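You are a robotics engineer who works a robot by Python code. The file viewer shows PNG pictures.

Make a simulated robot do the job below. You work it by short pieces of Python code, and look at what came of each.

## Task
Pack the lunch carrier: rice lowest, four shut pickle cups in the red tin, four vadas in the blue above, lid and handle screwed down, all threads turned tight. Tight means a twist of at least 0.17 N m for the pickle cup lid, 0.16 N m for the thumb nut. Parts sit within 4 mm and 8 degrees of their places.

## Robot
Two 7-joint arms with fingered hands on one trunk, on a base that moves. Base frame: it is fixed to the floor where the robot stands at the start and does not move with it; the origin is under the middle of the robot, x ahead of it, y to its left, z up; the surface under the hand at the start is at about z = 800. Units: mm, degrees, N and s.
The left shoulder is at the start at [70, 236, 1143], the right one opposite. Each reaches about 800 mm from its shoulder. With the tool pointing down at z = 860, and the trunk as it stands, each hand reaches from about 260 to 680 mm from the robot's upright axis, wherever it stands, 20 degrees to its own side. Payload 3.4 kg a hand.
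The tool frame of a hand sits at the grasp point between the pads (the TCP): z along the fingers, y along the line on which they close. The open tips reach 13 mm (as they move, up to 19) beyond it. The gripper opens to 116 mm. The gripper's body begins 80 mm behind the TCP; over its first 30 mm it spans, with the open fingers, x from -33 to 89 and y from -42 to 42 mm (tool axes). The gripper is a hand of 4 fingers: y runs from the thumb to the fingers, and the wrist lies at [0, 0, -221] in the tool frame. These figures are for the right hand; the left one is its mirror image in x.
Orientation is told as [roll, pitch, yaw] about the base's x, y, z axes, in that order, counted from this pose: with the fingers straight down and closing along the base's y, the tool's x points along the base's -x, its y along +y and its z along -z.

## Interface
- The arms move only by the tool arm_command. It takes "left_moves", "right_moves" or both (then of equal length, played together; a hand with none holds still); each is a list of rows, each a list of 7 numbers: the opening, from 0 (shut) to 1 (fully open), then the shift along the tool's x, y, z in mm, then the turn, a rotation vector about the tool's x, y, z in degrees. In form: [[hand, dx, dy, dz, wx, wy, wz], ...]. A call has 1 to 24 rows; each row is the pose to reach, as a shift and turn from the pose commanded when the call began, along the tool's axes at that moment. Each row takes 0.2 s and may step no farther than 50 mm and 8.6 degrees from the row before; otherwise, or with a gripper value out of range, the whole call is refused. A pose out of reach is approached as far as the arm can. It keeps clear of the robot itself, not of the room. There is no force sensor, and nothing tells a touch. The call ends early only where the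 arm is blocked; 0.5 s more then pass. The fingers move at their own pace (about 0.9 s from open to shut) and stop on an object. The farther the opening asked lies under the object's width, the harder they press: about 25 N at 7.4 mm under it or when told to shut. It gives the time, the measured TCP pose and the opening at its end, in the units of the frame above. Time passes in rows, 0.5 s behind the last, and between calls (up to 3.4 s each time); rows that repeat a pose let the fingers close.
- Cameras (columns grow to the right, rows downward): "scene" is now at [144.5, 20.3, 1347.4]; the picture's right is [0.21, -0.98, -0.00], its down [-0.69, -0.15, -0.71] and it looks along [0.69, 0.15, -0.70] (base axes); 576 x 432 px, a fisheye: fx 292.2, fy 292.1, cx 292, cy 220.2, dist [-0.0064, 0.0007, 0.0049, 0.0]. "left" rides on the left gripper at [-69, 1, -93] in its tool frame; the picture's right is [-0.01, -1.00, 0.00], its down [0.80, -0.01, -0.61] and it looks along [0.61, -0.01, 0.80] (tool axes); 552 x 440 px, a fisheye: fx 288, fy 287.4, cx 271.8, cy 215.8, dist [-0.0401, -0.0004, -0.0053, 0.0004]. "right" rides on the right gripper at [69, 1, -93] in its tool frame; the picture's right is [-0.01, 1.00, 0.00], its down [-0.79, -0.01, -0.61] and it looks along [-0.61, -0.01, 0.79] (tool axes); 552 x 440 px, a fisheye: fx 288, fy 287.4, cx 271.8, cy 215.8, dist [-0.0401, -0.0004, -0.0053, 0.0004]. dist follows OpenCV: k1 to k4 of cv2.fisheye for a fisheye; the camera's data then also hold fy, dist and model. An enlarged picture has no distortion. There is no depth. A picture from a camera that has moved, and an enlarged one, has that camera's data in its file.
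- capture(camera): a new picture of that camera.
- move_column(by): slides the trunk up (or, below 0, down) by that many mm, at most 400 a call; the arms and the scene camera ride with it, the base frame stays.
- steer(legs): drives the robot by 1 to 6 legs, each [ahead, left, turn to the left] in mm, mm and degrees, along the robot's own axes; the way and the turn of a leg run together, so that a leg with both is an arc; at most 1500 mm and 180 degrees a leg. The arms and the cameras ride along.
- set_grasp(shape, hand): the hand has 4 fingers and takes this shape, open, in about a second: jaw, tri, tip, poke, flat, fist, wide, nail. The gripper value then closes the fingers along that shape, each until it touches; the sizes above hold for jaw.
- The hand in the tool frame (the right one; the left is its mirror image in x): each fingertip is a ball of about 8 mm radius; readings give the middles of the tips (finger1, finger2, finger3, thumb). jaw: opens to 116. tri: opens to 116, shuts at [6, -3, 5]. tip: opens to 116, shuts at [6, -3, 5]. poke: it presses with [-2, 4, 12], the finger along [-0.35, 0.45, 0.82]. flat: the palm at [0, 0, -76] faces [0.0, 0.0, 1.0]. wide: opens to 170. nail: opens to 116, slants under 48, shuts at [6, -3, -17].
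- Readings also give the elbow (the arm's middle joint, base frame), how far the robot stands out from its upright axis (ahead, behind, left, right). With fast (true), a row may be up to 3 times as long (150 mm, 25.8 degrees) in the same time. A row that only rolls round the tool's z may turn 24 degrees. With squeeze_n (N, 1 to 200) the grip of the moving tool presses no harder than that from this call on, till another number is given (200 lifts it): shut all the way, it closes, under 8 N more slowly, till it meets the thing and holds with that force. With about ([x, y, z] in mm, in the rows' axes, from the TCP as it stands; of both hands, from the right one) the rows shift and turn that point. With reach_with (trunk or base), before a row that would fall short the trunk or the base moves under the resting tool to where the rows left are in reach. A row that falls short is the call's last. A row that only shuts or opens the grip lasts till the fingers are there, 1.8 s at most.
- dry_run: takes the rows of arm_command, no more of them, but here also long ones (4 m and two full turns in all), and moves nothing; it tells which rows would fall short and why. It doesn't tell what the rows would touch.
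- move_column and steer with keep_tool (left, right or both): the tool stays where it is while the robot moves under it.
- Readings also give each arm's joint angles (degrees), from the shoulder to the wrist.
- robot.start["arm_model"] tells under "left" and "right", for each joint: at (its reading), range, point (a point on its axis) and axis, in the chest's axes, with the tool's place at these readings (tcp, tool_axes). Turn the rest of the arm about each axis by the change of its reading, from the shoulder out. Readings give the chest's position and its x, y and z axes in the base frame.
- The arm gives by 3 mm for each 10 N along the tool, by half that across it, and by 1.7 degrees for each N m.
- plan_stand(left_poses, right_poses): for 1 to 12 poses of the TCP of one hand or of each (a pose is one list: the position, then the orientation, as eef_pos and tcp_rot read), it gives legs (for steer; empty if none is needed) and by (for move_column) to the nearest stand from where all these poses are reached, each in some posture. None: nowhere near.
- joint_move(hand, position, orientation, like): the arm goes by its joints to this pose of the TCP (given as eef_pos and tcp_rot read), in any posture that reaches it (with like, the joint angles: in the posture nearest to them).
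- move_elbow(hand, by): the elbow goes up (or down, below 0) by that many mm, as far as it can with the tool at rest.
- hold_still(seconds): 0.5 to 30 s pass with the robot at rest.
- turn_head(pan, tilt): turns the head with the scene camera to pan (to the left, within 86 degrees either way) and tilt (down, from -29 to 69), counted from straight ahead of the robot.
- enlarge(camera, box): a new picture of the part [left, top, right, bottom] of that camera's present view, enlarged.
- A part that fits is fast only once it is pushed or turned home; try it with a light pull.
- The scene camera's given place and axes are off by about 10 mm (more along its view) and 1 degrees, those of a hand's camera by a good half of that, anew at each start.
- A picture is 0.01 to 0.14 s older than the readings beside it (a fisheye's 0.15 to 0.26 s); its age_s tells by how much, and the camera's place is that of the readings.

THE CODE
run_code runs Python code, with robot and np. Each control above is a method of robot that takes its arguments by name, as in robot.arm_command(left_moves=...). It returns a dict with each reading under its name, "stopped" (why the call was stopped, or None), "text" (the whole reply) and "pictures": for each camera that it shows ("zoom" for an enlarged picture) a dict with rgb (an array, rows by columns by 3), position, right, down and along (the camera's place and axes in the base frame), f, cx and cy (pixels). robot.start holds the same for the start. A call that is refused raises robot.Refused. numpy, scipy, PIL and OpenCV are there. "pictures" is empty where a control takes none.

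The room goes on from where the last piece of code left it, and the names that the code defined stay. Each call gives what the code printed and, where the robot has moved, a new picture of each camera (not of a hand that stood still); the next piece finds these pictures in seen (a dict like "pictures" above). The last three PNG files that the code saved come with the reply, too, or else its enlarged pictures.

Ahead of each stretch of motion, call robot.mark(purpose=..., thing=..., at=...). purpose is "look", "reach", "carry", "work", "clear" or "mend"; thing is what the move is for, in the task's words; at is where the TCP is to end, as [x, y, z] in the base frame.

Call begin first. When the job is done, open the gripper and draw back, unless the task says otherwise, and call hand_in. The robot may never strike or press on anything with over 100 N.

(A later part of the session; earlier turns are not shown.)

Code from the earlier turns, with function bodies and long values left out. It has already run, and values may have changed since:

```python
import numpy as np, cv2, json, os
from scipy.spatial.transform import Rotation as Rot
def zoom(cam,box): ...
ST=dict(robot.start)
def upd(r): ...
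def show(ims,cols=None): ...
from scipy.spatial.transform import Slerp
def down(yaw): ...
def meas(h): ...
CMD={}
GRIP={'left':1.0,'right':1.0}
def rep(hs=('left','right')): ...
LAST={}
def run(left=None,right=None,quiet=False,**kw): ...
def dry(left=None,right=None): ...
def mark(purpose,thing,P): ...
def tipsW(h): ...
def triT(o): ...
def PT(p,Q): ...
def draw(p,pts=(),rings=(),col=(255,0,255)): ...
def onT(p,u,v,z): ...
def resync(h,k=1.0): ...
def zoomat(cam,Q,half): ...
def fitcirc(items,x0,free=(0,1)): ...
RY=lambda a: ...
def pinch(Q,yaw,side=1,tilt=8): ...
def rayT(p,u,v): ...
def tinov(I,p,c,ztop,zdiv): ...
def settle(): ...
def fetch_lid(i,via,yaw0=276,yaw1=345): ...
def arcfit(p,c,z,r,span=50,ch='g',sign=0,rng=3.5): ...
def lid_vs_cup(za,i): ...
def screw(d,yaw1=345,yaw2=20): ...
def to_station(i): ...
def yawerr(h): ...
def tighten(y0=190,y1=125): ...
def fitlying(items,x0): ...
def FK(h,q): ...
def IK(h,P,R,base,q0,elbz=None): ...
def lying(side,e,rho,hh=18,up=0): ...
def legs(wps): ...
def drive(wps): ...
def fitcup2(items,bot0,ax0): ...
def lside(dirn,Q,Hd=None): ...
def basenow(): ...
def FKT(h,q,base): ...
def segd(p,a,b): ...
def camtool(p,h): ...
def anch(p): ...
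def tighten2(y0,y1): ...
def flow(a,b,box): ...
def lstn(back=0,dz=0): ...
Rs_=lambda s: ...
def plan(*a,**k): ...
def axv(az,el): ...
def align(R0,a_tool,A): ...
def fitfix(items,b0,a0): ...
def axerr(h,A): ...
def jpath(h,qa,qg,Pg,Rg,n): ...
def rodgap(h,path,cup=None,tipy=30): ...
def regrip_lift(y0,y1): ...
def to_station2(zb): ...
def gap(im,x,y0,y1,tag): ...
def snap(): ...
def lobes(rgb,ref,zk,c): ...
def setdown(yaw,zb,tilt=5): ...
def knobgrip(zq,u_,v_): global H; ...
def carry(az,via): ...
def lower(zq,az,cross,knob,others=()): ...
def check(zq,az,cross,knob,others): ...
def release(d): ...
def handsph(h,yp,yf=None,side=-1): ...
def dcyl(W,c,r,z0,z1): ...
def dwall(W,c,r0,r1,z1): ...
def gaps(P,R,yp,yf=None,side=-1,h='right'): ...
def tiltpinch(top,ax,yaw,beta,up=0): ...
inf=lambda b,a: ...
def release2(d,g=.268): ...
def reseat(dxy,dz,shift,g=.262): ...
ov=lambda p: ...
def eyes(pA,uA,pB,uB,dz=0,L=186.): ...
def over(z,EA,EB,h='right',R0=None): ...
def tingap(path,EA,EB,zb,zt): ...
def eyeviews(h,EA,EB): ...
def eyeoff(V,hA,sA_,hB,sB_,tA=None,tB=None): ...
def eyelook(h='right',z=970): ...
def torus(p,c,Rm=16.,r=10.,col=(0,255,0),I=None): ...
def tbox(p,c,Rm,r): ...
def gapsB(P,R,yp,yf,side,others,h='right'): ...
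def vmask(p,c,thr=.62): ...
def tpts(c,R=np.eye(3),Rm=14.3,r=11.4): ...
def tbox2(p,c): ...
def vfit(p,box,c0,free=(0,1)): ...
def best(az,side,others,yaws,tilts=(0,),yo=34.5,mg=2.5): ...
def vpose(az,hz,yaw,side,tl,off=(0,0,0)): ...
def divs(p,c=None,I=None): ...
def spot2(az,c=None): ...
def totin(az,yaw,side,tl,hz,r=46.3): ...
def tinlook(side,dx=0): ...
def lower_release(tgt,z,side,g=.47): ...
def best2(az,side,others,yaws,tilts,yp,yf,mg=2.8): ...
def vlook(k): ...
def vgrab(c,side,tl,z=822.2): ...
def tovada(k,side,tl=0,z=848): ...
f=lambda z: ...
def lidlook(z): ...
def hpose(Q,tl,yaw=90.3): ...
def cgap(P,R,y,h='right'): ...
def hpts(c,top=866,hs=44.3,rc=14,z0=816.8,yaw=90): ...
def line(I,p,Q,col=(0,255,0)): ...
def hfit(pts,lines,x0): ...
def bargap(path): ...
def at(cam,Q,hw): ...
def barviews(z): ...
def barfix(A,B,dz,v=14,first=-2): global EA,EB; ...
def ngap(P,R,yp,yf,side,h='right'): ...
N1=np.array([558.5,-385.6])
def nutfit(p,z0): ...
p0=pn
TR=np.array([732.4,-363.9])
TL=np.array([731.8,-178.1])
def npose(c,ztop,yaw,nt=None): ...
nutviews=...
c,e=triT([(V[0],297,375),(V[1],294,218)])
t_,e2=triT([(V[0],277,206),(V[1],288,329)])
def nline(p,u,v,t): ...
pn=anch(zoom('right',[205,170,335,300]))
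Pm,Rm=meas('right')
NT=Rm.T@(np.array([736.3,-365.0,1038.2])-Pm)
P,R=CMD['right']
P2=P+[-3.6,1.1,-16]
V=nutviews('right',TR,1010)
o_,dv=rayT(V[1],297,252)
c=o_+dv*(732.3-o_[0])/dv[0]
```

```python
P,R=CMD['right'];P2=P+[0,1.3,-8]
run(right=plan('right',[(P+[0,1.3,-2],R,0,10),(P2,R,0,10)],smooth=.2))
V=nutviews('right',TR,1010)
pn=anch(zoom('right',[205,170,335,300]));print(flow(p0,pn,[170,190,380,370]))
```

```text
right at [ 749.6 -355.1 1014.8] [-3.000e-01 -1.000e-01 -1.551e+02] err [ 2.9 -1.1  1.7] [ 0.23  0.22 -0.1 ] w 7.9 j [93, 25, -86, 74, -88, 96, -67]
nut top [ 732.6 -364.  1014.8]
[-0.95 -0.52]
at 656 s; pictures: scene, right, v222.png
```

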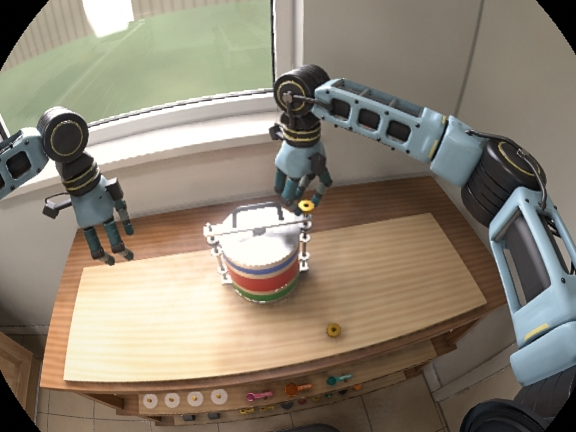

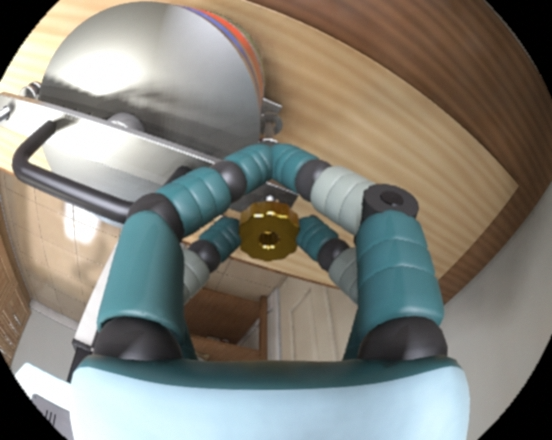

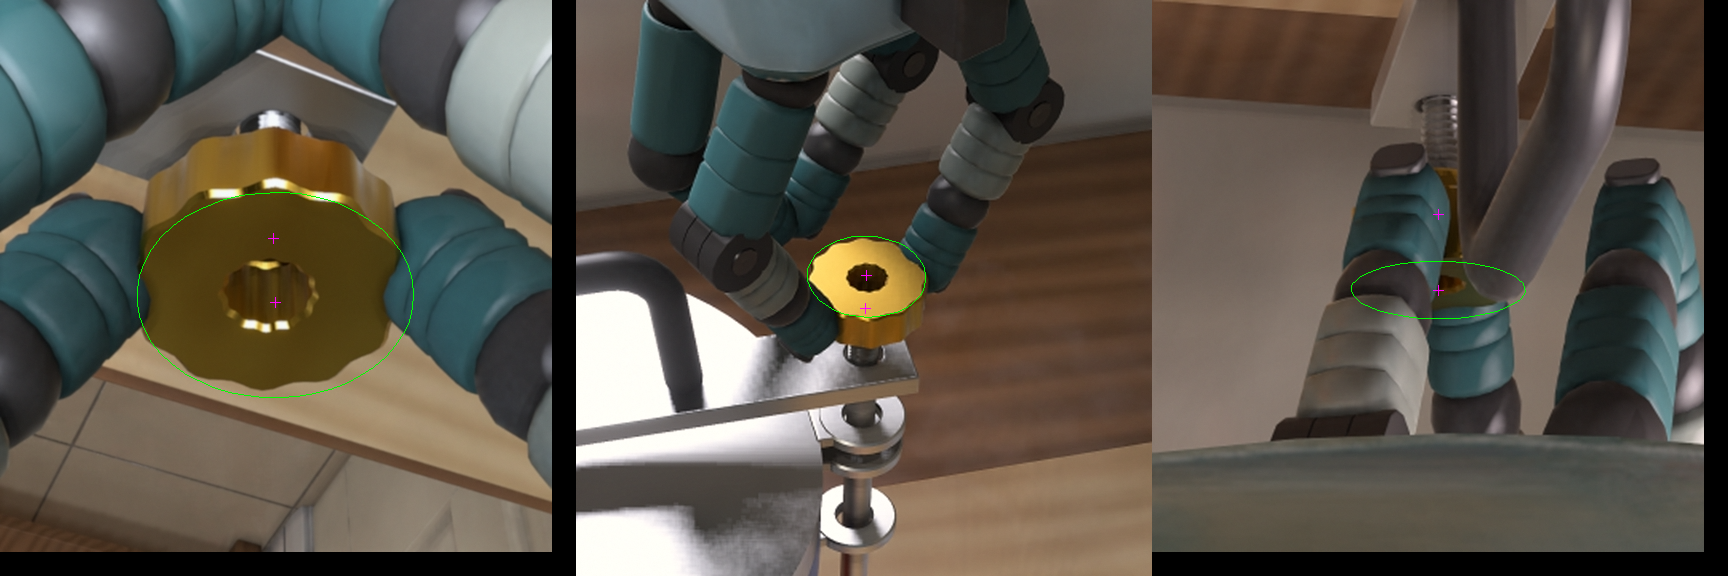

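```python
def nutz(T=TR):
    """height of the nut's top from the scene picture, taking it to be on the rod's axis"""
    p=at('scene',[*T,1005],14);a=p['rgb'].astype(float);return p
P,R=CMD['right'];P2=P+[0,0,-5]
s0=nutz()
run(right=plan('right',[(P2,R,0,10)],smooth=.2))
V=nutviews('right',TR,1005);s1=V[1]
print(PT(s1,[[*TR,1014.8],[*TR,1009.8]]))
pn=anch(zoom('right',[205,170,335,300]));print(flow(p0,pn,[170,190,380,370]));show([s0['rgb'],s1['rgb']])
```

```text
right at [ 749.2 -355.3 1010.7] [-3.00e-01 -1.00e-01 -1.55e+02] err [ 2.5 -1.3  2.6] [ 0.23  0.22 -0.  ] w 7.9 j [93, 26, -86, 74, -89, 95, -67]
nut top [ 732.3 -364.2 1010.7]
[[290.11755802 261.41556077]
 [289.48438735 275.72839664]]
[-0.18  0.32]
at 660 s; pictures: scene, right, v223.png, v224.png
```

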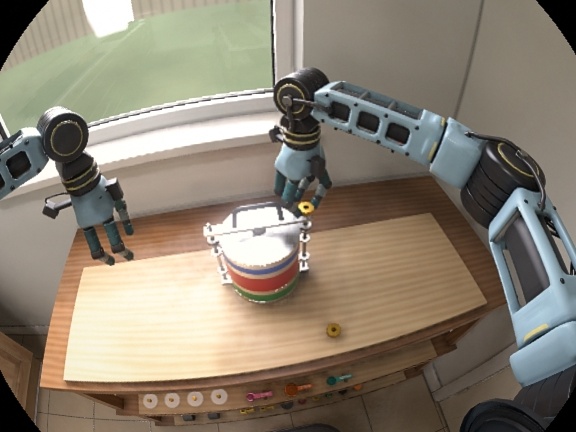

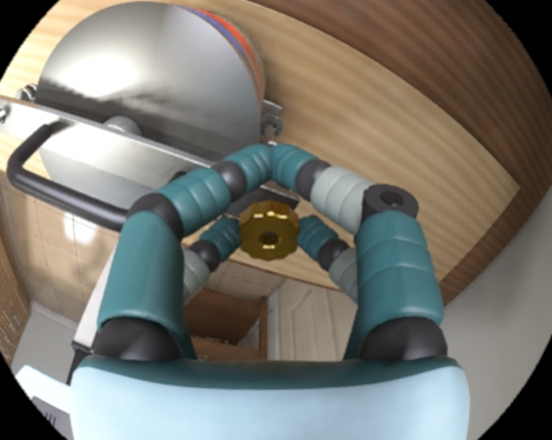

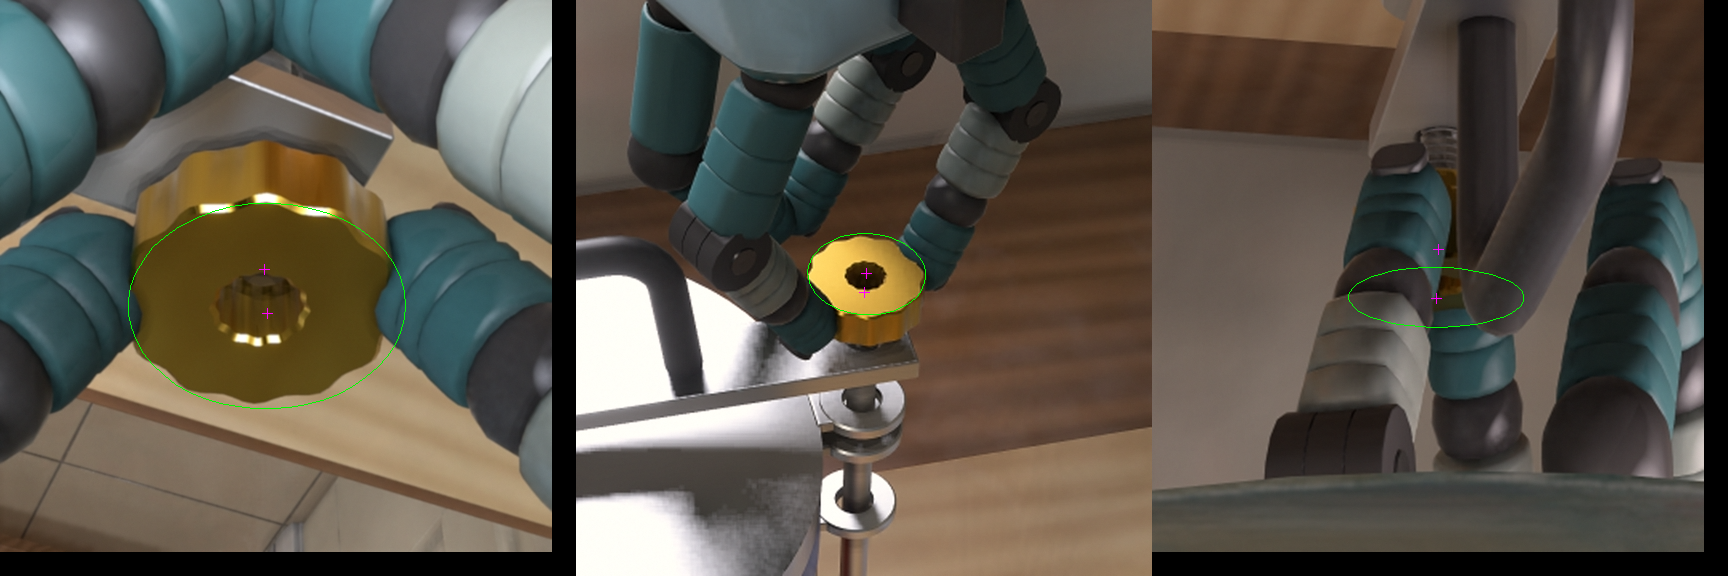

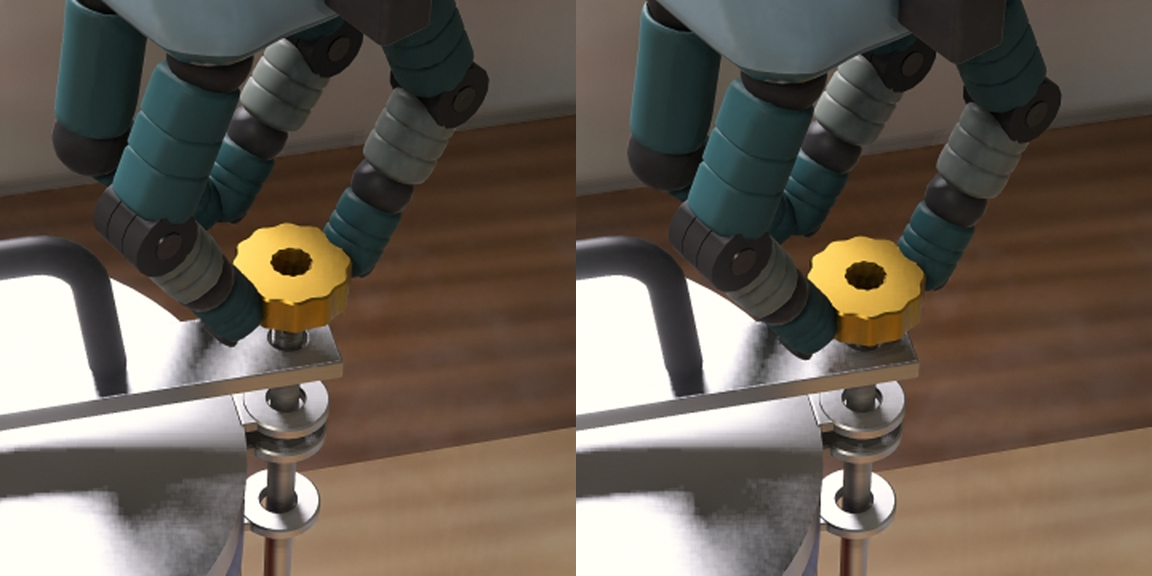

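```python
SB=[294,194,322,222]
def snut(box=None):
    p=at('scene',[*TR,1005],14);return p
def hole(p,c0):
    """centre of the dark bore in the nut's top"""
    u,v=PT(p,c0)[0];a=p['rgb'].astype(float);x0,y0=int(u-34),int(v-26);w=a[y0:y0+52,x0:x0+68].sum(2);m=w<np.percentile(w,70)*.62
    n,l,st,ce=cv2.connectedComponentsWithStats(m.astype(np.uint8));k=1+np.argmax(st[1:,4]);return x0+st[k,0]+st[k,2]/2-.5,y0+st[k,1]+st[k,3]/2-.5
def ztop(p,T,z0):
    u,v=hole(p,[*T,z0]);o_,dv=rayT(p,u,v);q=o_+dv*(T[0]-o_[0])/dv[0];return q.round(2)
print(ztop(s0,TR,1014),ztop(s1,TR,1010))
P,R=CMD['right'];P2=P+[0,0,-4]
run(right=plan('right',[(P2,R,0,10)],smooth=.2))
s2=snut();print(ztop(s2,TR,1007));pn=anch(zoom('right',[205,170,335,300]));print(flow(p0,pn,[170,190,380,370]));zl=at('left',[*TR,1000],24);show([s2['rgb'],pn['rgb'],zl['rgb']])
```

```text
[ 732.4  -364.04 1014.51] [ 732.4  -363.9  1009.88]
right at [ 749.8 -354.9 1006.9] [-2.000e-01 -1.000e-01 -1.551e+02] err [ 3.1 -1.   2.8] [ 0.14  0.18 -0.1 ] w 7.9 j [93, 26, -86, 74, -89, 95, -66]
[ 732.4  -364.12 1008.5 ]
[1.06 0.54]
at 663 s; pictures: scene, v225.png
```

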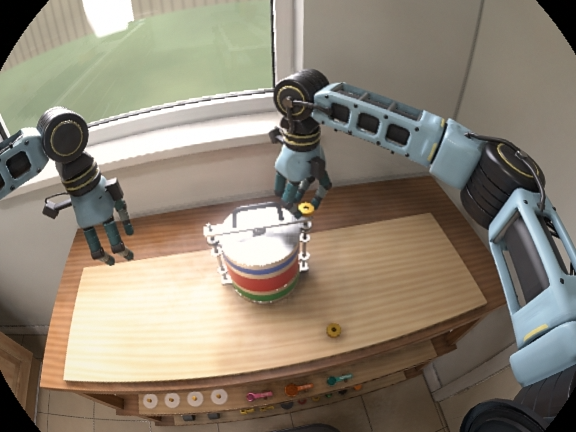

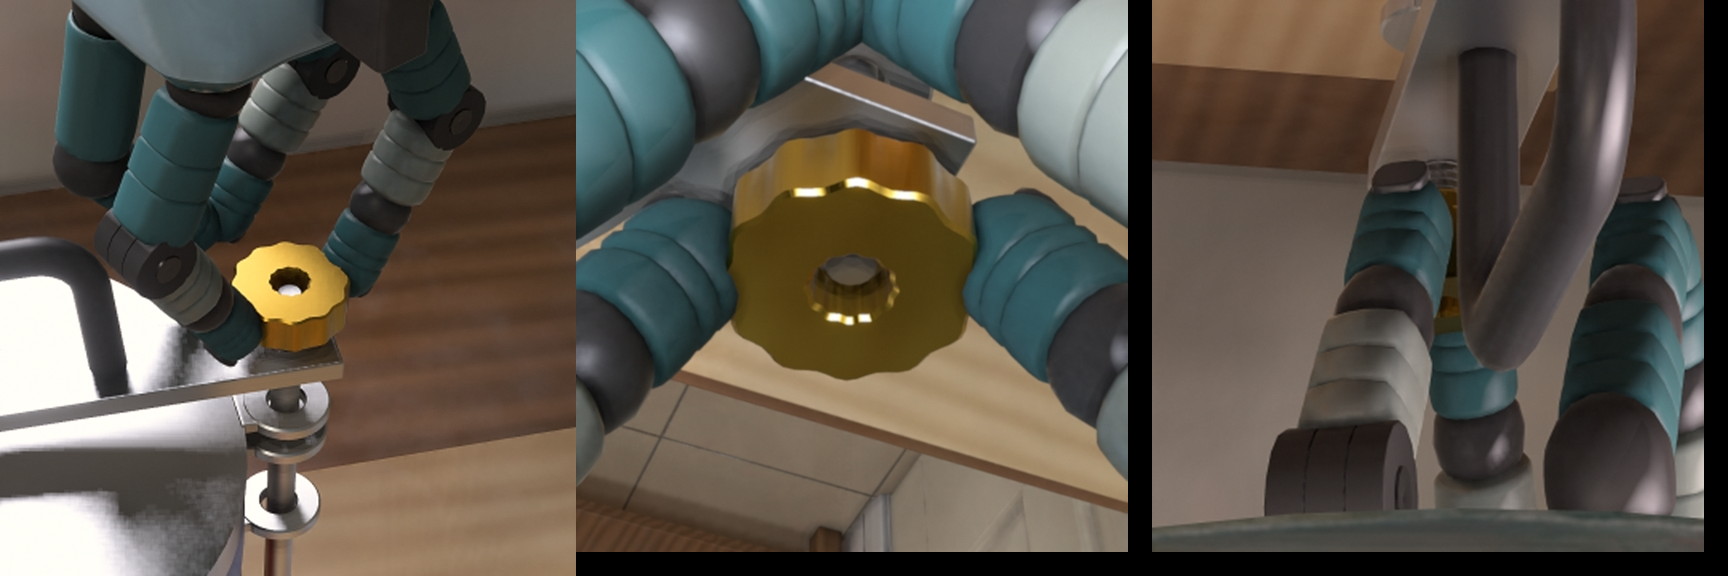

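```python
def ztop(p,T):
    a=p['rgb'].astype(float);m=((a[...,0]>190)&(a[...,1]>150)&(a[...,2]<a[...,1]*.72)).astype(np.uint8)
    m=cv2.morphologyEx(m,cv2.MORPH_OPEN,np.ones((5,5),np.uint8));n,l,st,ce=cv2.connectedComponentsWithStats(m);k=1+np.argmax(st[1:,4]);x0,y0,w,h=st[k,:4]
    o_,dv=rayT(p,x0+w/2-.5,y0+h/2-.5);q=o_+dv*(T[0]-o_[0])/dv[0];return q.round(2),(x0,y0,w,h)
s3=snut()
for p in(s0,s1,s2,s3): print(ztop(p,TR),onT(p,342,376,979))
show([s1['rgb'][200:400,200:380].repeat(3,0).repeat(3,1),s3['rgb'][200:400,200:380].repeat(3,0).repeat(3,1)])
```

```text
(array([ 732.4 , -361.7 , 1014.44]), (np.int32(234), np.int32(224), np.int32(97), np.int32(80))) [ 723.5 -376.9  979. ]
(array([ 732.4 , -360.62, 1010.  ]), (np.int32(232), np.int32(237), np.int32(91), np.int32(81))) [ 723.6 -377.   979. ]
(array([ 732.4 , -362.04, 1007.86]), (np.int32(233), np.int32(243), np.int32(98), np.int32(80))) [ 723.6 -377.2  979. ]
(array([ 732.4 , -361.72, 1008.04]), (np.int32(233), np.int32(242), np.int32(98), np.int32(81))) [ 723.6 -376.9  979. ]
at 665 s; pictures: v226.png
```

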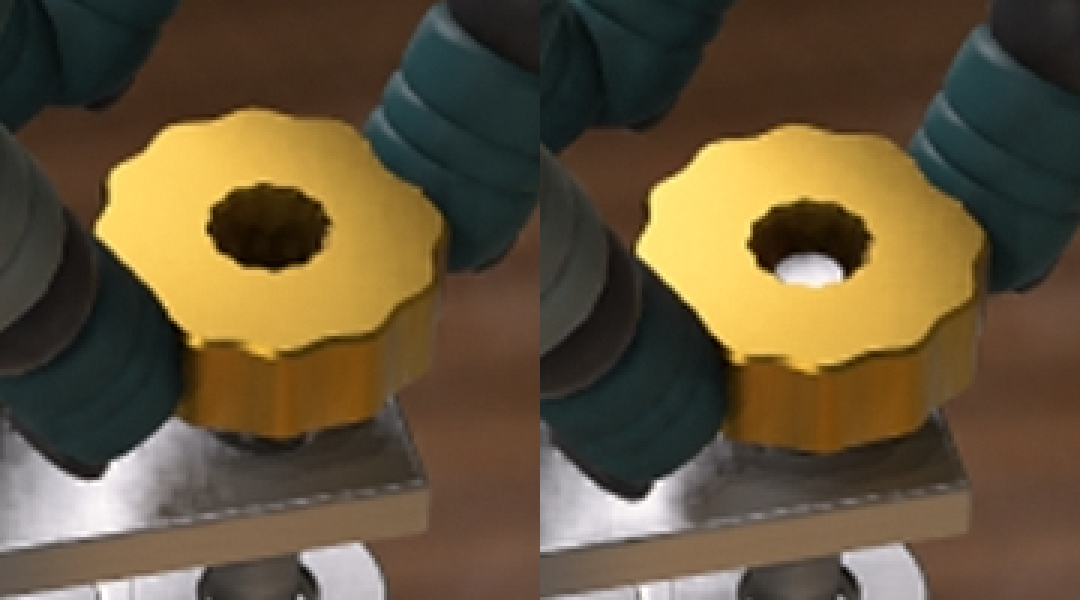

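```python
def spinrows(h,dy,dz,g,rate,nt):
    n=int(np.ceil(abs(dy)/rate))+1;w=np.ones(n);w[0]=w[-1]=.5;s=np.cumsum(w)/w.sum()
    return [[g,0,0,round(-dz*k,2),0,0,round(-dy*k,2)] for k in s]
def spin(h,dy,dz,g=0.,rate=20,nt=None,rows=None):
    nt=np.array([*(NT if nt is None else nt)[:2],0.]);rows=rows or spinrows(h,dy,dz,g,rate,nt)
    try: r=robot.arm_command(**{h+'_moves':rows},about=nt.round(2).tolist())
    except robot.Refused as e:
        print('refused',str(e)[:200]);r=robot.arm_command(**{h+'_moves':rows},about=nt.round(2).tolist(),fast=True)
    upd(r);LAST['r']=r;P,R=CMD[h];q=rows[-1];R2=R@Rot.from_rotvec(q[4:],degrees=True).as_matrix();CMD[h]=(P+R@nt+R@np.array(q[1:4])-R2@nt,R2);GRIP[h]=q[0]
    if r['stopped'] or 'short' in r['text']: print(r['text'][:600])
    rep([h])
NT=np.array([-19.2,0.2,0.5])
P,R=CMD['right'];c=P+R@NT
mark('work','thumb nut',c-down(-20)@NT)
spin('right',-225,-1.0,rate=18)
s4=snut();pn=anch(zoom('right',[205,170,335,300]));zl=at('left',[*TR,1000],24);show([s4['rgb'],pn['rgb'],zl['rgb']]);print(ST['right_fingertips'])
```

```text
refused row 2 steps farther than a row can; nothing moved
right at [ 715.  -355.7 1005.8] [  0.2   0.  -20. ] err [3.7 0.2 2.7] [ 0.19 -0.07  0.  ] w 7.6 j [94, 31, -88, 86, -87, 94, 165]
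[[18.7, 6.1, 4.2], [-19.2, 18.8, 2.7], [-19.4, -18.4, 2.7], [19.1, -3.7, 3.5]]
at 670 s; pictures: scene, right, v227.png
```

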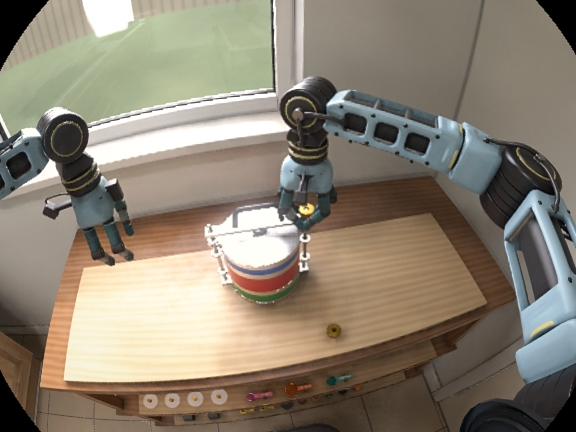

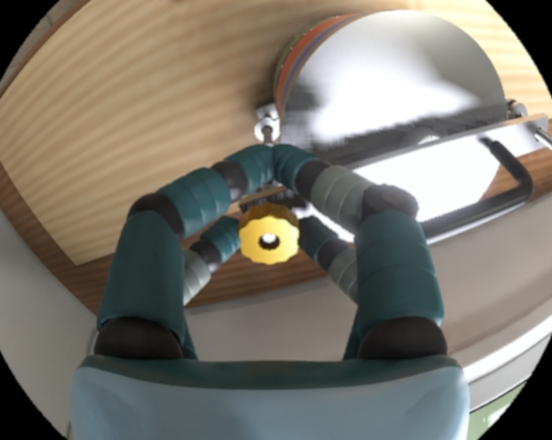

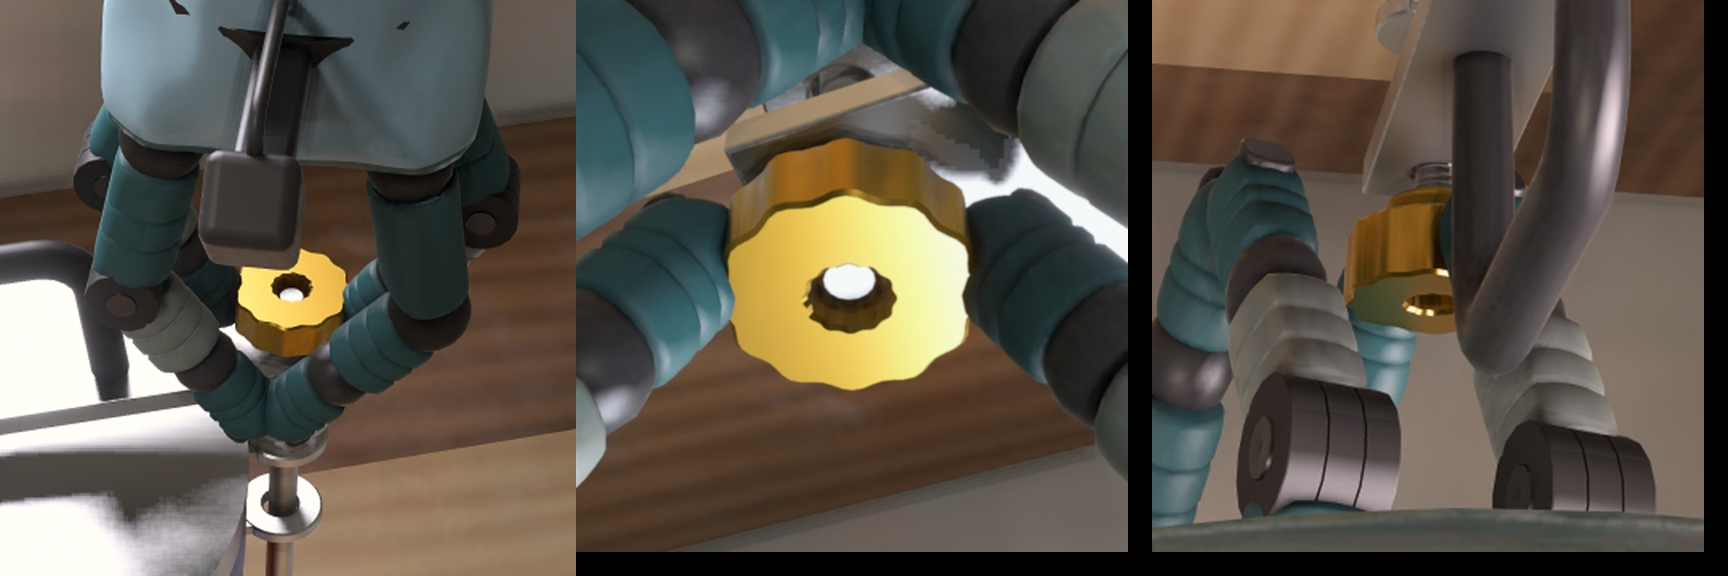

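```python
def sposes(c,z,yaws,g,nt):
    z=np.broadcast_to(z,len(yaws));return [(np.r_[c[:2],zz]-down(y)@np.r_[nt[:2],0],down(y),g) for y,zz in zip(yaws,z)]
def backstroke(c,z0,z1,y0,y1,nt,g=.36,c1=None,lift=19):
    """z: TCP height. open, lift over the handle while turning back, come down"""
    n=int(np.ceil((y1-y0-12)/23.5));ys=np.r_[y0,y0,np.linspace(y0+6,y1-6,n+1),y1,y1,y1];zt=z1+lift
    zs=np.r_[z0,z0+(zt-z0)*.5,zt-2,[zt]*(n-1),zt-2,z1+lift*.45,z1+2,z1];p=sposes(c,zs,ys,g,nt)
    if c1 is not None:
        s=np.clip((np.arange(len(p))-2)/n,0,1);p=[(a+np.r_[(np.array(c1[:2])-c[:2])*k,0],b,g_) for (a,b,g_),k in zip(p,s)]
    return p
def turnstroke(c,z0,y0,y1,nt,rate=21,pitch=1.25):
    n=int(np.ceil(abs(y1-y0)/rate))+1;w=np.ones(n);w[0]=w[-1]=.5;s=np.cumsum(w)/w.sum()
    return sposes(c,z0+pitch*(y1-y0)/360*s,y0+(y1-y0)*s,0.,nt)
def fine(p): 
    o=[]
    for a,b in zip(p[:-1],p[1:]):
        sl=Slerp([0,1],Rot.from_matrix([a[1],b[1]]));o+=[(a[0]+(b[0]-a[0])*s,sl(s).as_matrix(),a[2]) for s in(0,.33,.66)]
    return o+[p[-1]]
NR=np.array([-19.2,0.2,0]);NL=np.array([-19.,0,0])
for zt in(1008,1004.5):
    b=backstroke(TR,zt,zt,-20,200,NR);g=[ngap(p,r,27,29,-1) for p,r,_ in fine(b)];print(len(b),'R',zt,min(a for a,_ in g),g[0],g[-1],min(a for _,a in g))
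    b=backstroke(TL,zt,zt,160,380,NL);g=[ngap(p,r,29,27,-1,'left') for p,r,_ in fine(b)];print(len(b),'L',zt,min(a for a,_ in g),g[0],g[-1],min(a for _,a in g))
    print(np.min([ngap(p,r,19.5,6,-1) for p,r,_ in fine(turnstroke(TR,zt,200,-20,NR))],0),np.min([ngap(p,r,19.5,6,-1,'left') for p,r,_ in fine(turnstroke(TL,zt,380,160,NL))],0))
bs=basenow();ql=np.array(ST['left_joint angles'])
print(IK('left',*pinch([*N1,821],242,-1,0),bs,np.array([90,10,-110,90,100,-70,40.])))
for y in(385,270,160): print(IK('left',*pinch([*TL,1005],y,-1,0),bs,np.array([100,10,-110,70,100,-80,y-239.])))
```

```text
15 R 1008 4.7 (5.3, 6.0) (4.7, 6.0) 6.0
15 L 1008 4.3 (4.7, 6.0) (4.3, 6.0) 6.0
[3.9 5.2] [3.7 5.2]
15 R 1004.5 3.4 (4.0, 2.5) (3.4, 2.5) 2.5
15 L 1004.5 3.0 (3.5, 2.5) (3.1, 2.5) 2.5
[2.5 1.7] [2.4 1.7]
(array([  78.,  -11., -104.,   73.,   82.,  -75.,   59.]), np.float64(0.0), array([ 523.,  -79., 1129.]), array([ 567., -369., 1047.]))
(array([ 107.,   17., -107.,   77.,  109.,  -83.,  172.]), np.float64(0.1), array([ 527.,   53., 1262.]), array([ 715., -186., 1231.]))
(array([ 97.,  21., -93.,  75.,  96., -91.,  54.]), np.float64(0.0), array([ 531.,   70., 1221.]), array([ 732., -159., 1231.]))
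(array([ 97.,  13., -93.,  65.,  97., -91., -59.]), np.float64(0.0), array([ 538.,   35., 1221.]), array([ 750., -185., 1231.]))
at 670 s; pictures: none, as the robot has not moved
```

```python
P,R=CMD['right'];cR=P+R@NR;print(cR)
br=backstroke(cR,P[2],1006.9,-20,200,NR)
resync('left');Ph,Rh=pinch([*N1,845],242,-1,0)
pl=plan('left',[([600,-110,1010],down(150),.38,150,55),([565,-280,930],down(205),.38,170,55),(Ph+[0,0,35],Rh,.38,150,55),(Ph,Rh,.38,90)])
print(len(br),len(pl),[cgap(p,r,30,'left')[:2] for p,r,g in pl])
n=max(len(br),len(pl));d_=dry(left=(pl+[pl[-1]]*9)[:n],right=(br+[br[-1]]*9)[:n])
```

```text
[ 729.36161799 -362.23115336 1003.1       ]
15 18 [(159.9, 124.6), (146.3, 116.7), (129.9, 108.8), (116.1, 105.0), (104.8, 105.5), (90.5, 105.1), (72.1, 102.5), (56.6, 103.6), (45.7, 106.8), (41.5, 110.2), (42.5, 111.6), (43.7, 100.5), (46.4, 90.7), (51.5, 84.2), (56.8, 82.0), (57.6, 81.7), (55.8, 81.7), (55.7, 81.7)]
18 rows; every row is in reach
left fingertips at the last pose, as now bent (base frame): [[685.0, -174.0, 847.0], [691.0, -136.0, 847.0], [633.0, -128.0, 847.0], [628.0, -166.0, 847.0]]
right fingertips at the last pose, as now bent (base frame): [[845.0, -69.0, 1004.0], [824.0, -103.0, 1005.0], [800.0, -74.0, 1005.0], [839.0, -62.0, 1005.0]]
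at 672 s; pictures: scene
```

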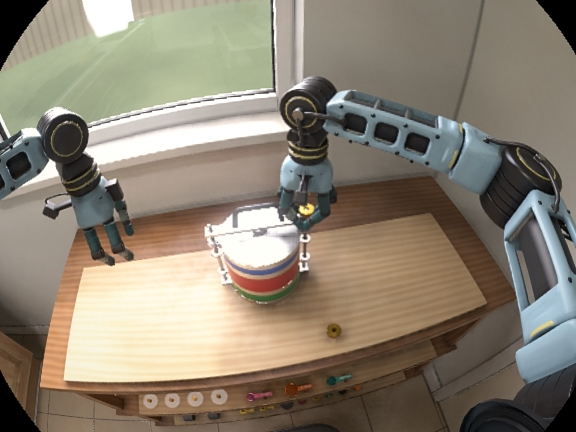

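```python
mark('work','thumb nut',br[-1][0])
run(right=br[:1],quiet=True);print(ST['right_fingertips'])
if min(abs(ST['right_fingertips'][1][1]),abs(ST['right_fingertips'][2][1]))>24.3:
    mark('reach','thumb nut',Ph)
    run(left=pl,right=br[1:],fast=True)
    pr_=anch(zoom('right',[205,170,335,300]));pn=anch(zoomat('left',[*N1,820],28));s5=snut()
    Pm,Rm=meas('right')
    show([draw(pr_,pts=list(tipsW('right'))+[Pm+Rm@[-19.2,.2,1.2]]),draw(pn,pts=[[*N1,824.5]],rings=[([*N1,824.5],15)]),s5['rgb']]);print(ztop(s5,TR))
```

```text
[[19.5, 28.3, 4.0], [-19.0, 28.8, 5.1], [-19.3, -30.5, 5.5], [18.7, -28.3, 5.4]]
left at [ 568.3 -370.6  851.1] [  -0.2   -0.4 -118. ] err [ 0.9 -1.8  1.4] [-0.26  0.36 -0.  ] w 44.4 j [94, -14, -116, 76, 101, -65, 60]
right at [ 749.1 -356.8 1008.9] [  -0.4   -0.4 -160.4] err [ 1.7 -1.3  2. ] [ 0.24  0.51 -0.4 ] w 41.2 j [92, 25, -85, 74, -90, 96, -62]
(array([ 732.4 , -364.06, 1006.23]), (np.int32(235), np.int32(249), np.int32(115), np.int32(82)))
at 678 s; pictures: scene, right, left, v228.png
```

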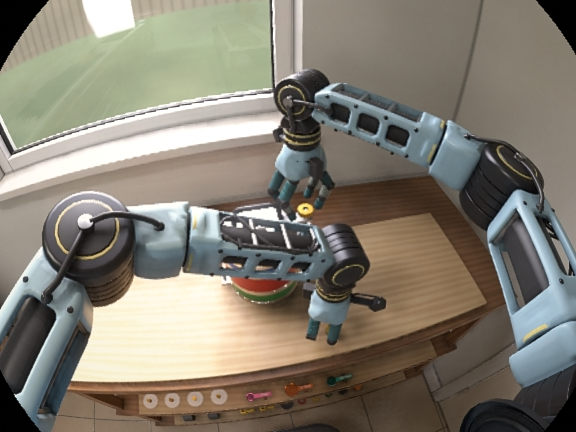

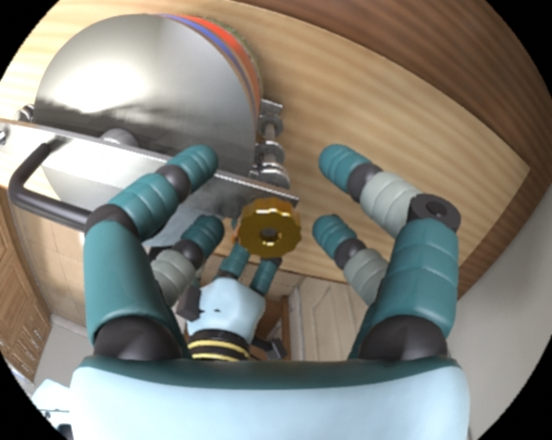

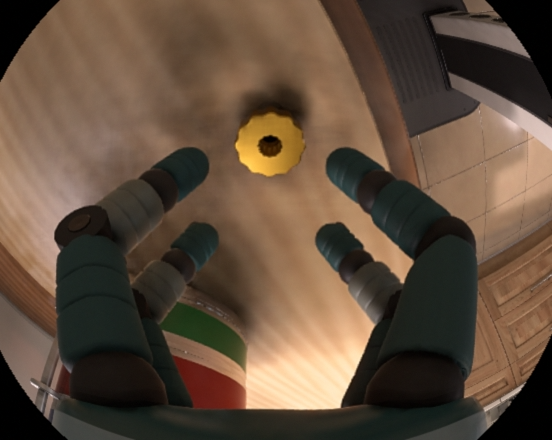

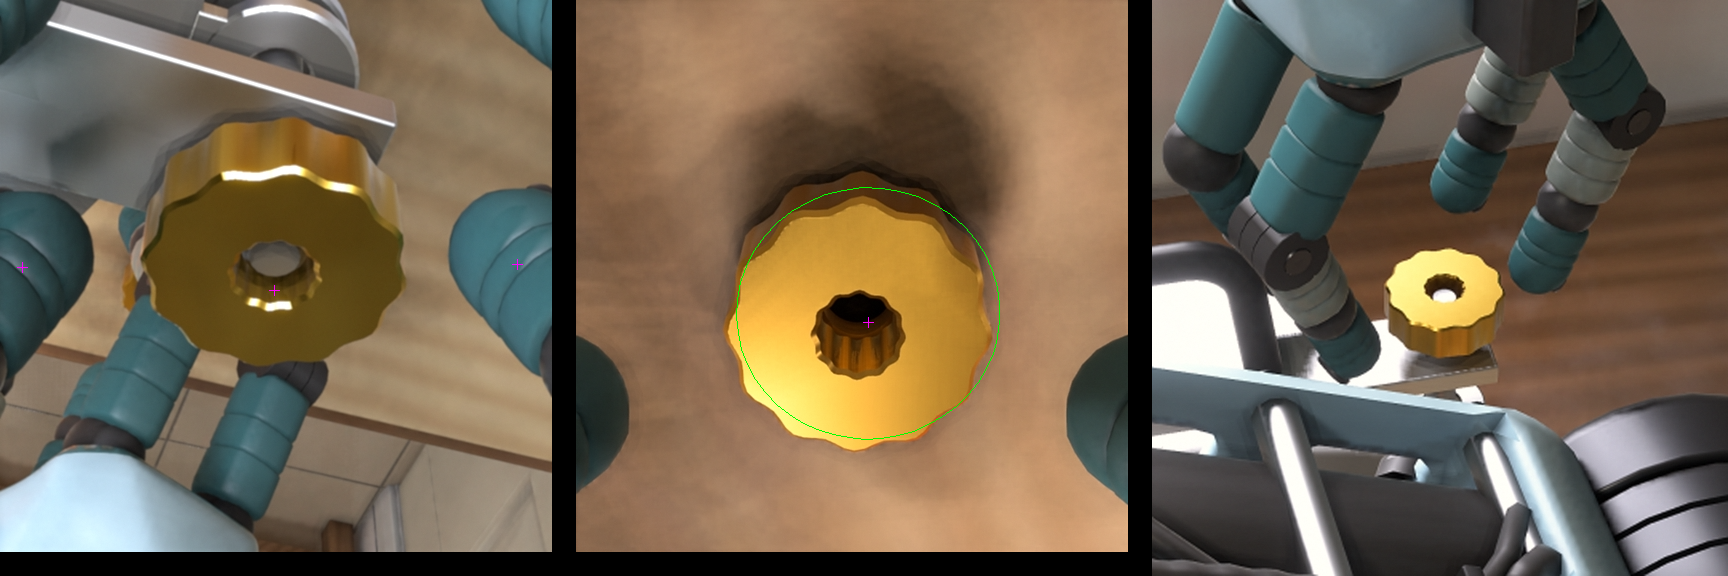

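```python
c,e=triT([(pr_,275,275),(s5,292.5,288.5)]);Pm,Rm=meas('right');o_=Rm.T@(c-Pm);print('R',c,e,o_.round(1))
c1,e=fitcirc([(pn,[(151,329),(416,335),(280,451),(286,197)],0,15.05)],[*N1,824.5],(0,1,2));print('L',c1,e,onT(pn,282,334,824.5))
```

```text
R [ 732.2 -363.6 1006.6] [0.5 0.5] [-18.2   0.8   2.4]
L [ 559.65 -385.56  826.22] 0.07 [ 560.2 -385.   824.5]
at 678 s; pictures: none, as the robot has not moved
```

```python
P,R=CMD['right'];P2=P+R@[1.0,.5,1.1]
resync('left');Pg,Rg=pinch([560.0,-385.2,821.3],242,-1,0)
pl=plan('left',[(Pg+[0,0,8],Rg,.35,60),(Pg,Rg,.35,25)],smooth=.3)
pr=[(P2,R,.36),(P2,R,.3)]+[(P2,R,0.)]*max(1,len(pl)-2)
mark('reach','thumb nut',Pg);run(left=pl,right=pr)
pn=anch(zoom('left',[200,85,340,225]));pr_=anch(zoom('right',[205,170,335,300]));Pm,Rm=meas('left')
show([draw(pn,pts=list(tipsW('left'))+[Pm+Rm@[-19,0,1.3]],rings=[(Pm+Rm@[-19,0,1.3],15)]),pr_['rgb']]);print(ST['right_fingertips'],tipsW('left').tolist())
```

```text
left at [ 568.4 -366.9  827.1] [  -0.2   -0.3 -117.9] err [-0.6  1.5  1.1] [-0.17  0.32  0.1 ] w 39.5 j [89, -14, -116, 74, 96, -65, 60]
right at [ 749.7 -356.8 1007.4] [  -0.5   -0.4 -160.4] err [ 1.3 -1.2  1.6] [ 0.33  0.55 -0.4 ] w 10.6 j [92, 25, -85, 73, -90, 96, -62]
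[[18.8, 10.8, 5.3], [-18.8, 22.2, 4.4], [-19.1, -21.2, 5.4], [18.5, -9.7, 4.9]] [[584.3, -396.6, 821.7], [602.9, -363.0, 821.6], [552.6, -337.4, 821.8], [534.5, -371.6, 822.7]]
at 680 s; pictures: scene, right, left, v229.png
```

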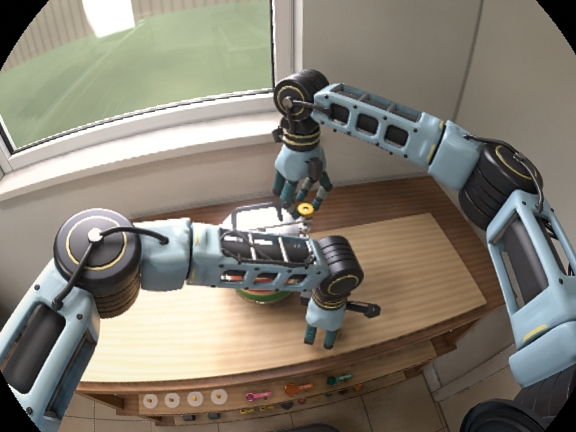

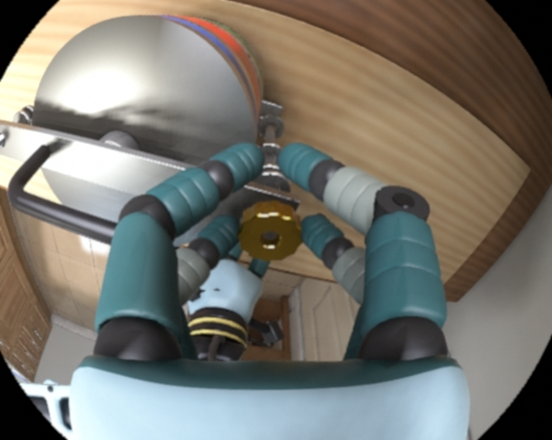

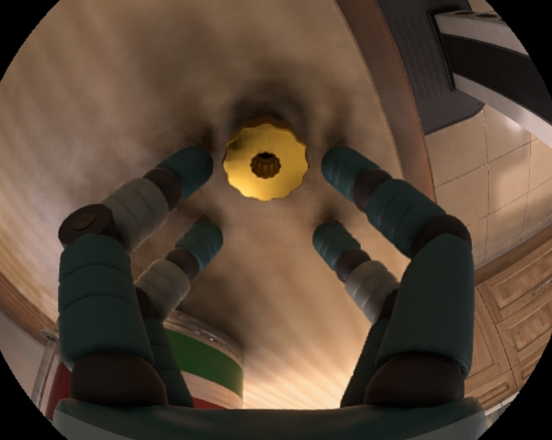

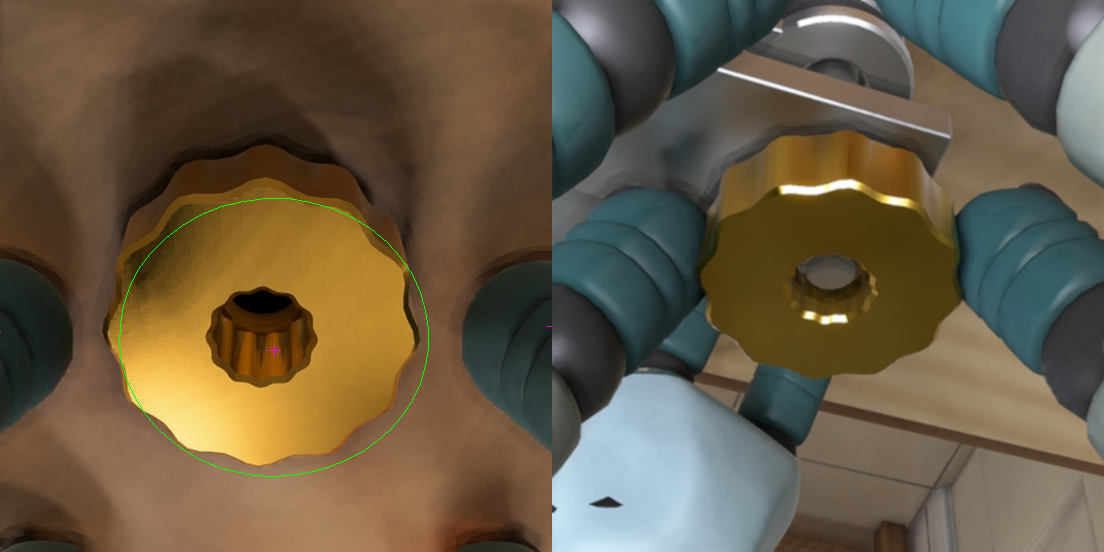

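```python
P,R=CMD['left'];P2=P+R@[-.9,.8,.7]
run(left=[(P2,R,.33),(P2,R,.3),(P2,R,0.),(P2,R,0.),(P2,R,0.)],quiet=True);print(ST['left_fingertips'])
q0=anch(zoom('left',[200,85,340,225]))
if max(abs(ST['left_fingertips'][0][1]),abs(ST['left_fingertips'][3][1]))<22.8:
    mark('carry','thumb nut',P2+[0,0,15]);run(left=plan('left',[(P2+[0,0,15],R,0,35)],smooth=.2));print(ST['left_fingertips'])
pn=anch(zoom('left',[200,85,340,225]));Pm,Rm=meas('left')
show([q0['rgb'],draw(pn,pts=list(tipsW('left'))+[Pm+Rm@[-19,0,1.3]],rings=[(Pm+Rm@[-19,0,1.3],15)])])
```

```text
[[-18.7, 18.0, 3.3], [19.0, 4.9, -1.3], [19.1, -4.8, -0.8], [-18.5, -18.8, 2.7]]
left at [ 568.1 -368.   839.4] [-1.00e-01 -3.00e-01 -1.18e+02] err [-1.1  1.6 -0.9] [-0.22  0.23 -0.  ] w 25.1 j [90, -14, -114, 76, 97, -66, 60]
[[-18.7, 18.0, 3.3], [19.0, 4.9, -1.3], [19.1, -4.8, -0.8], [-18.5, -18.8, 2.7]]
at 682 s; pictures: scene, left, v230.png
```

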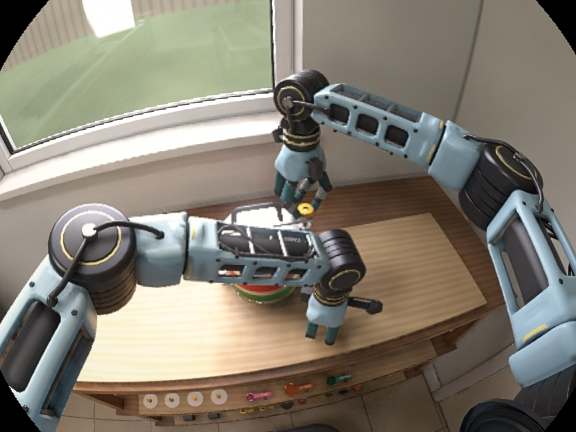

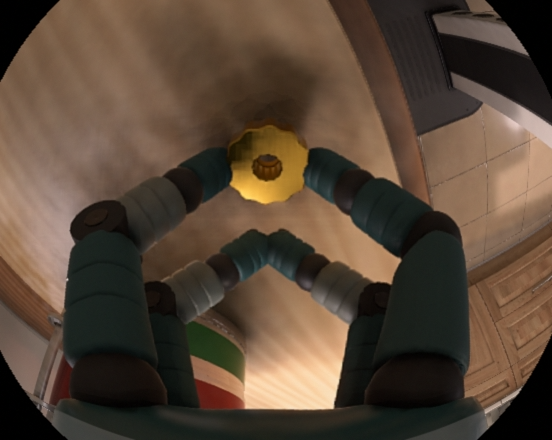

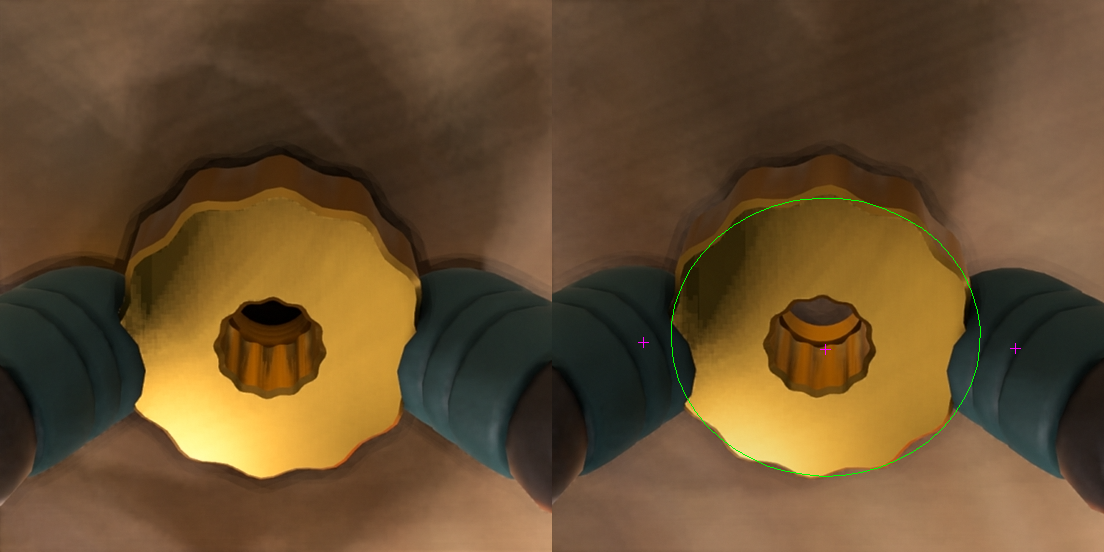

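```python
NTL=np.array([-19.3,0.5,1.3]);q0=pn
resync('left');P,R=CMD['left'];Pt,Rt=npose(TL,1033,378,NTL)
pa=plan('left',[(P+[2,25,50],down(256),0,150,55),([600,-215,1010],down(325),0,180,55),([Pt[0]-22,Pt[1]+4,1058],down(368),0,160,55),([*Pt[:2],1050],Rt,0,90,55),(Pt,Rt,0,60)])
print(len(pa),[min(ngap(p,r,20,6,-1,'left')) for p,r,g in pa],[cgap(p,r,20,'left')[:2] for p,r,g in pa]);d_=dry(left=pa)
def nutviews(h,T,z,nt):
    Pm,Rm=meas(h);c=Pm+Rm@nt;o='left' if h=='right' else 'right'
    V=[at(h,[*T,z],80),at('scene',[*T,z],14),at(o,[*T,z],30)];show([draw(p,pts=[c,[*T,1003.7]],rings=[(c,15)]) for p in V]);print('nut top',c.round(1));return V
if 'every row' in d_['text']:
    mark('carry','thumb nut',Pt);run(left=pa,fast=True);settle();V=nutviews('left',TL,1016,NTL)
```

```text
17 [110.6, 106.7, 103.3, 89.9, 79.7, 73.8, 73.2, 71.1, 68.1, 64.6, 60.2, 44.4, 30.4, 27.2, 21.3, 17.6, 16.4] [(54.2, 88.5), (47.5, 88.0), (34.1, 90.8), (22.1, 88.1), (17.8, 90.1), (17.7, 90.8), (21.8, 88.7), (27.3, 80.4), (38.0, 76.4), (47.1, 68.4), (49.9, 52.0), (61.2, 39.2), (70.9, 37.6), (72.2, 35.2), (64.3, 27.8), (56.4, 20.1), (53.3, 17.3)]
17 rows; every row is in reach
left fingertips at the last pose, as now bent (base frame): [[737.0, 99.0, 1031.0], [715.0, 66.0, 1035.0], [721.0, 58.0, 1035.0], [760.0, 70.0, 1031.0]]
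left at [ 712.7 -183.4 1033. ] [-0.2  0.2 18. ] err [-0.9  1.2 -1.3] [-0.25  0.13  0.  ] w 24.5 j [116, 16, -116, 79, 119, -79, 163]
nut top [ 731.  -176.9 1031.9]
at 690 s; pictures: scene, left, v231.png
```

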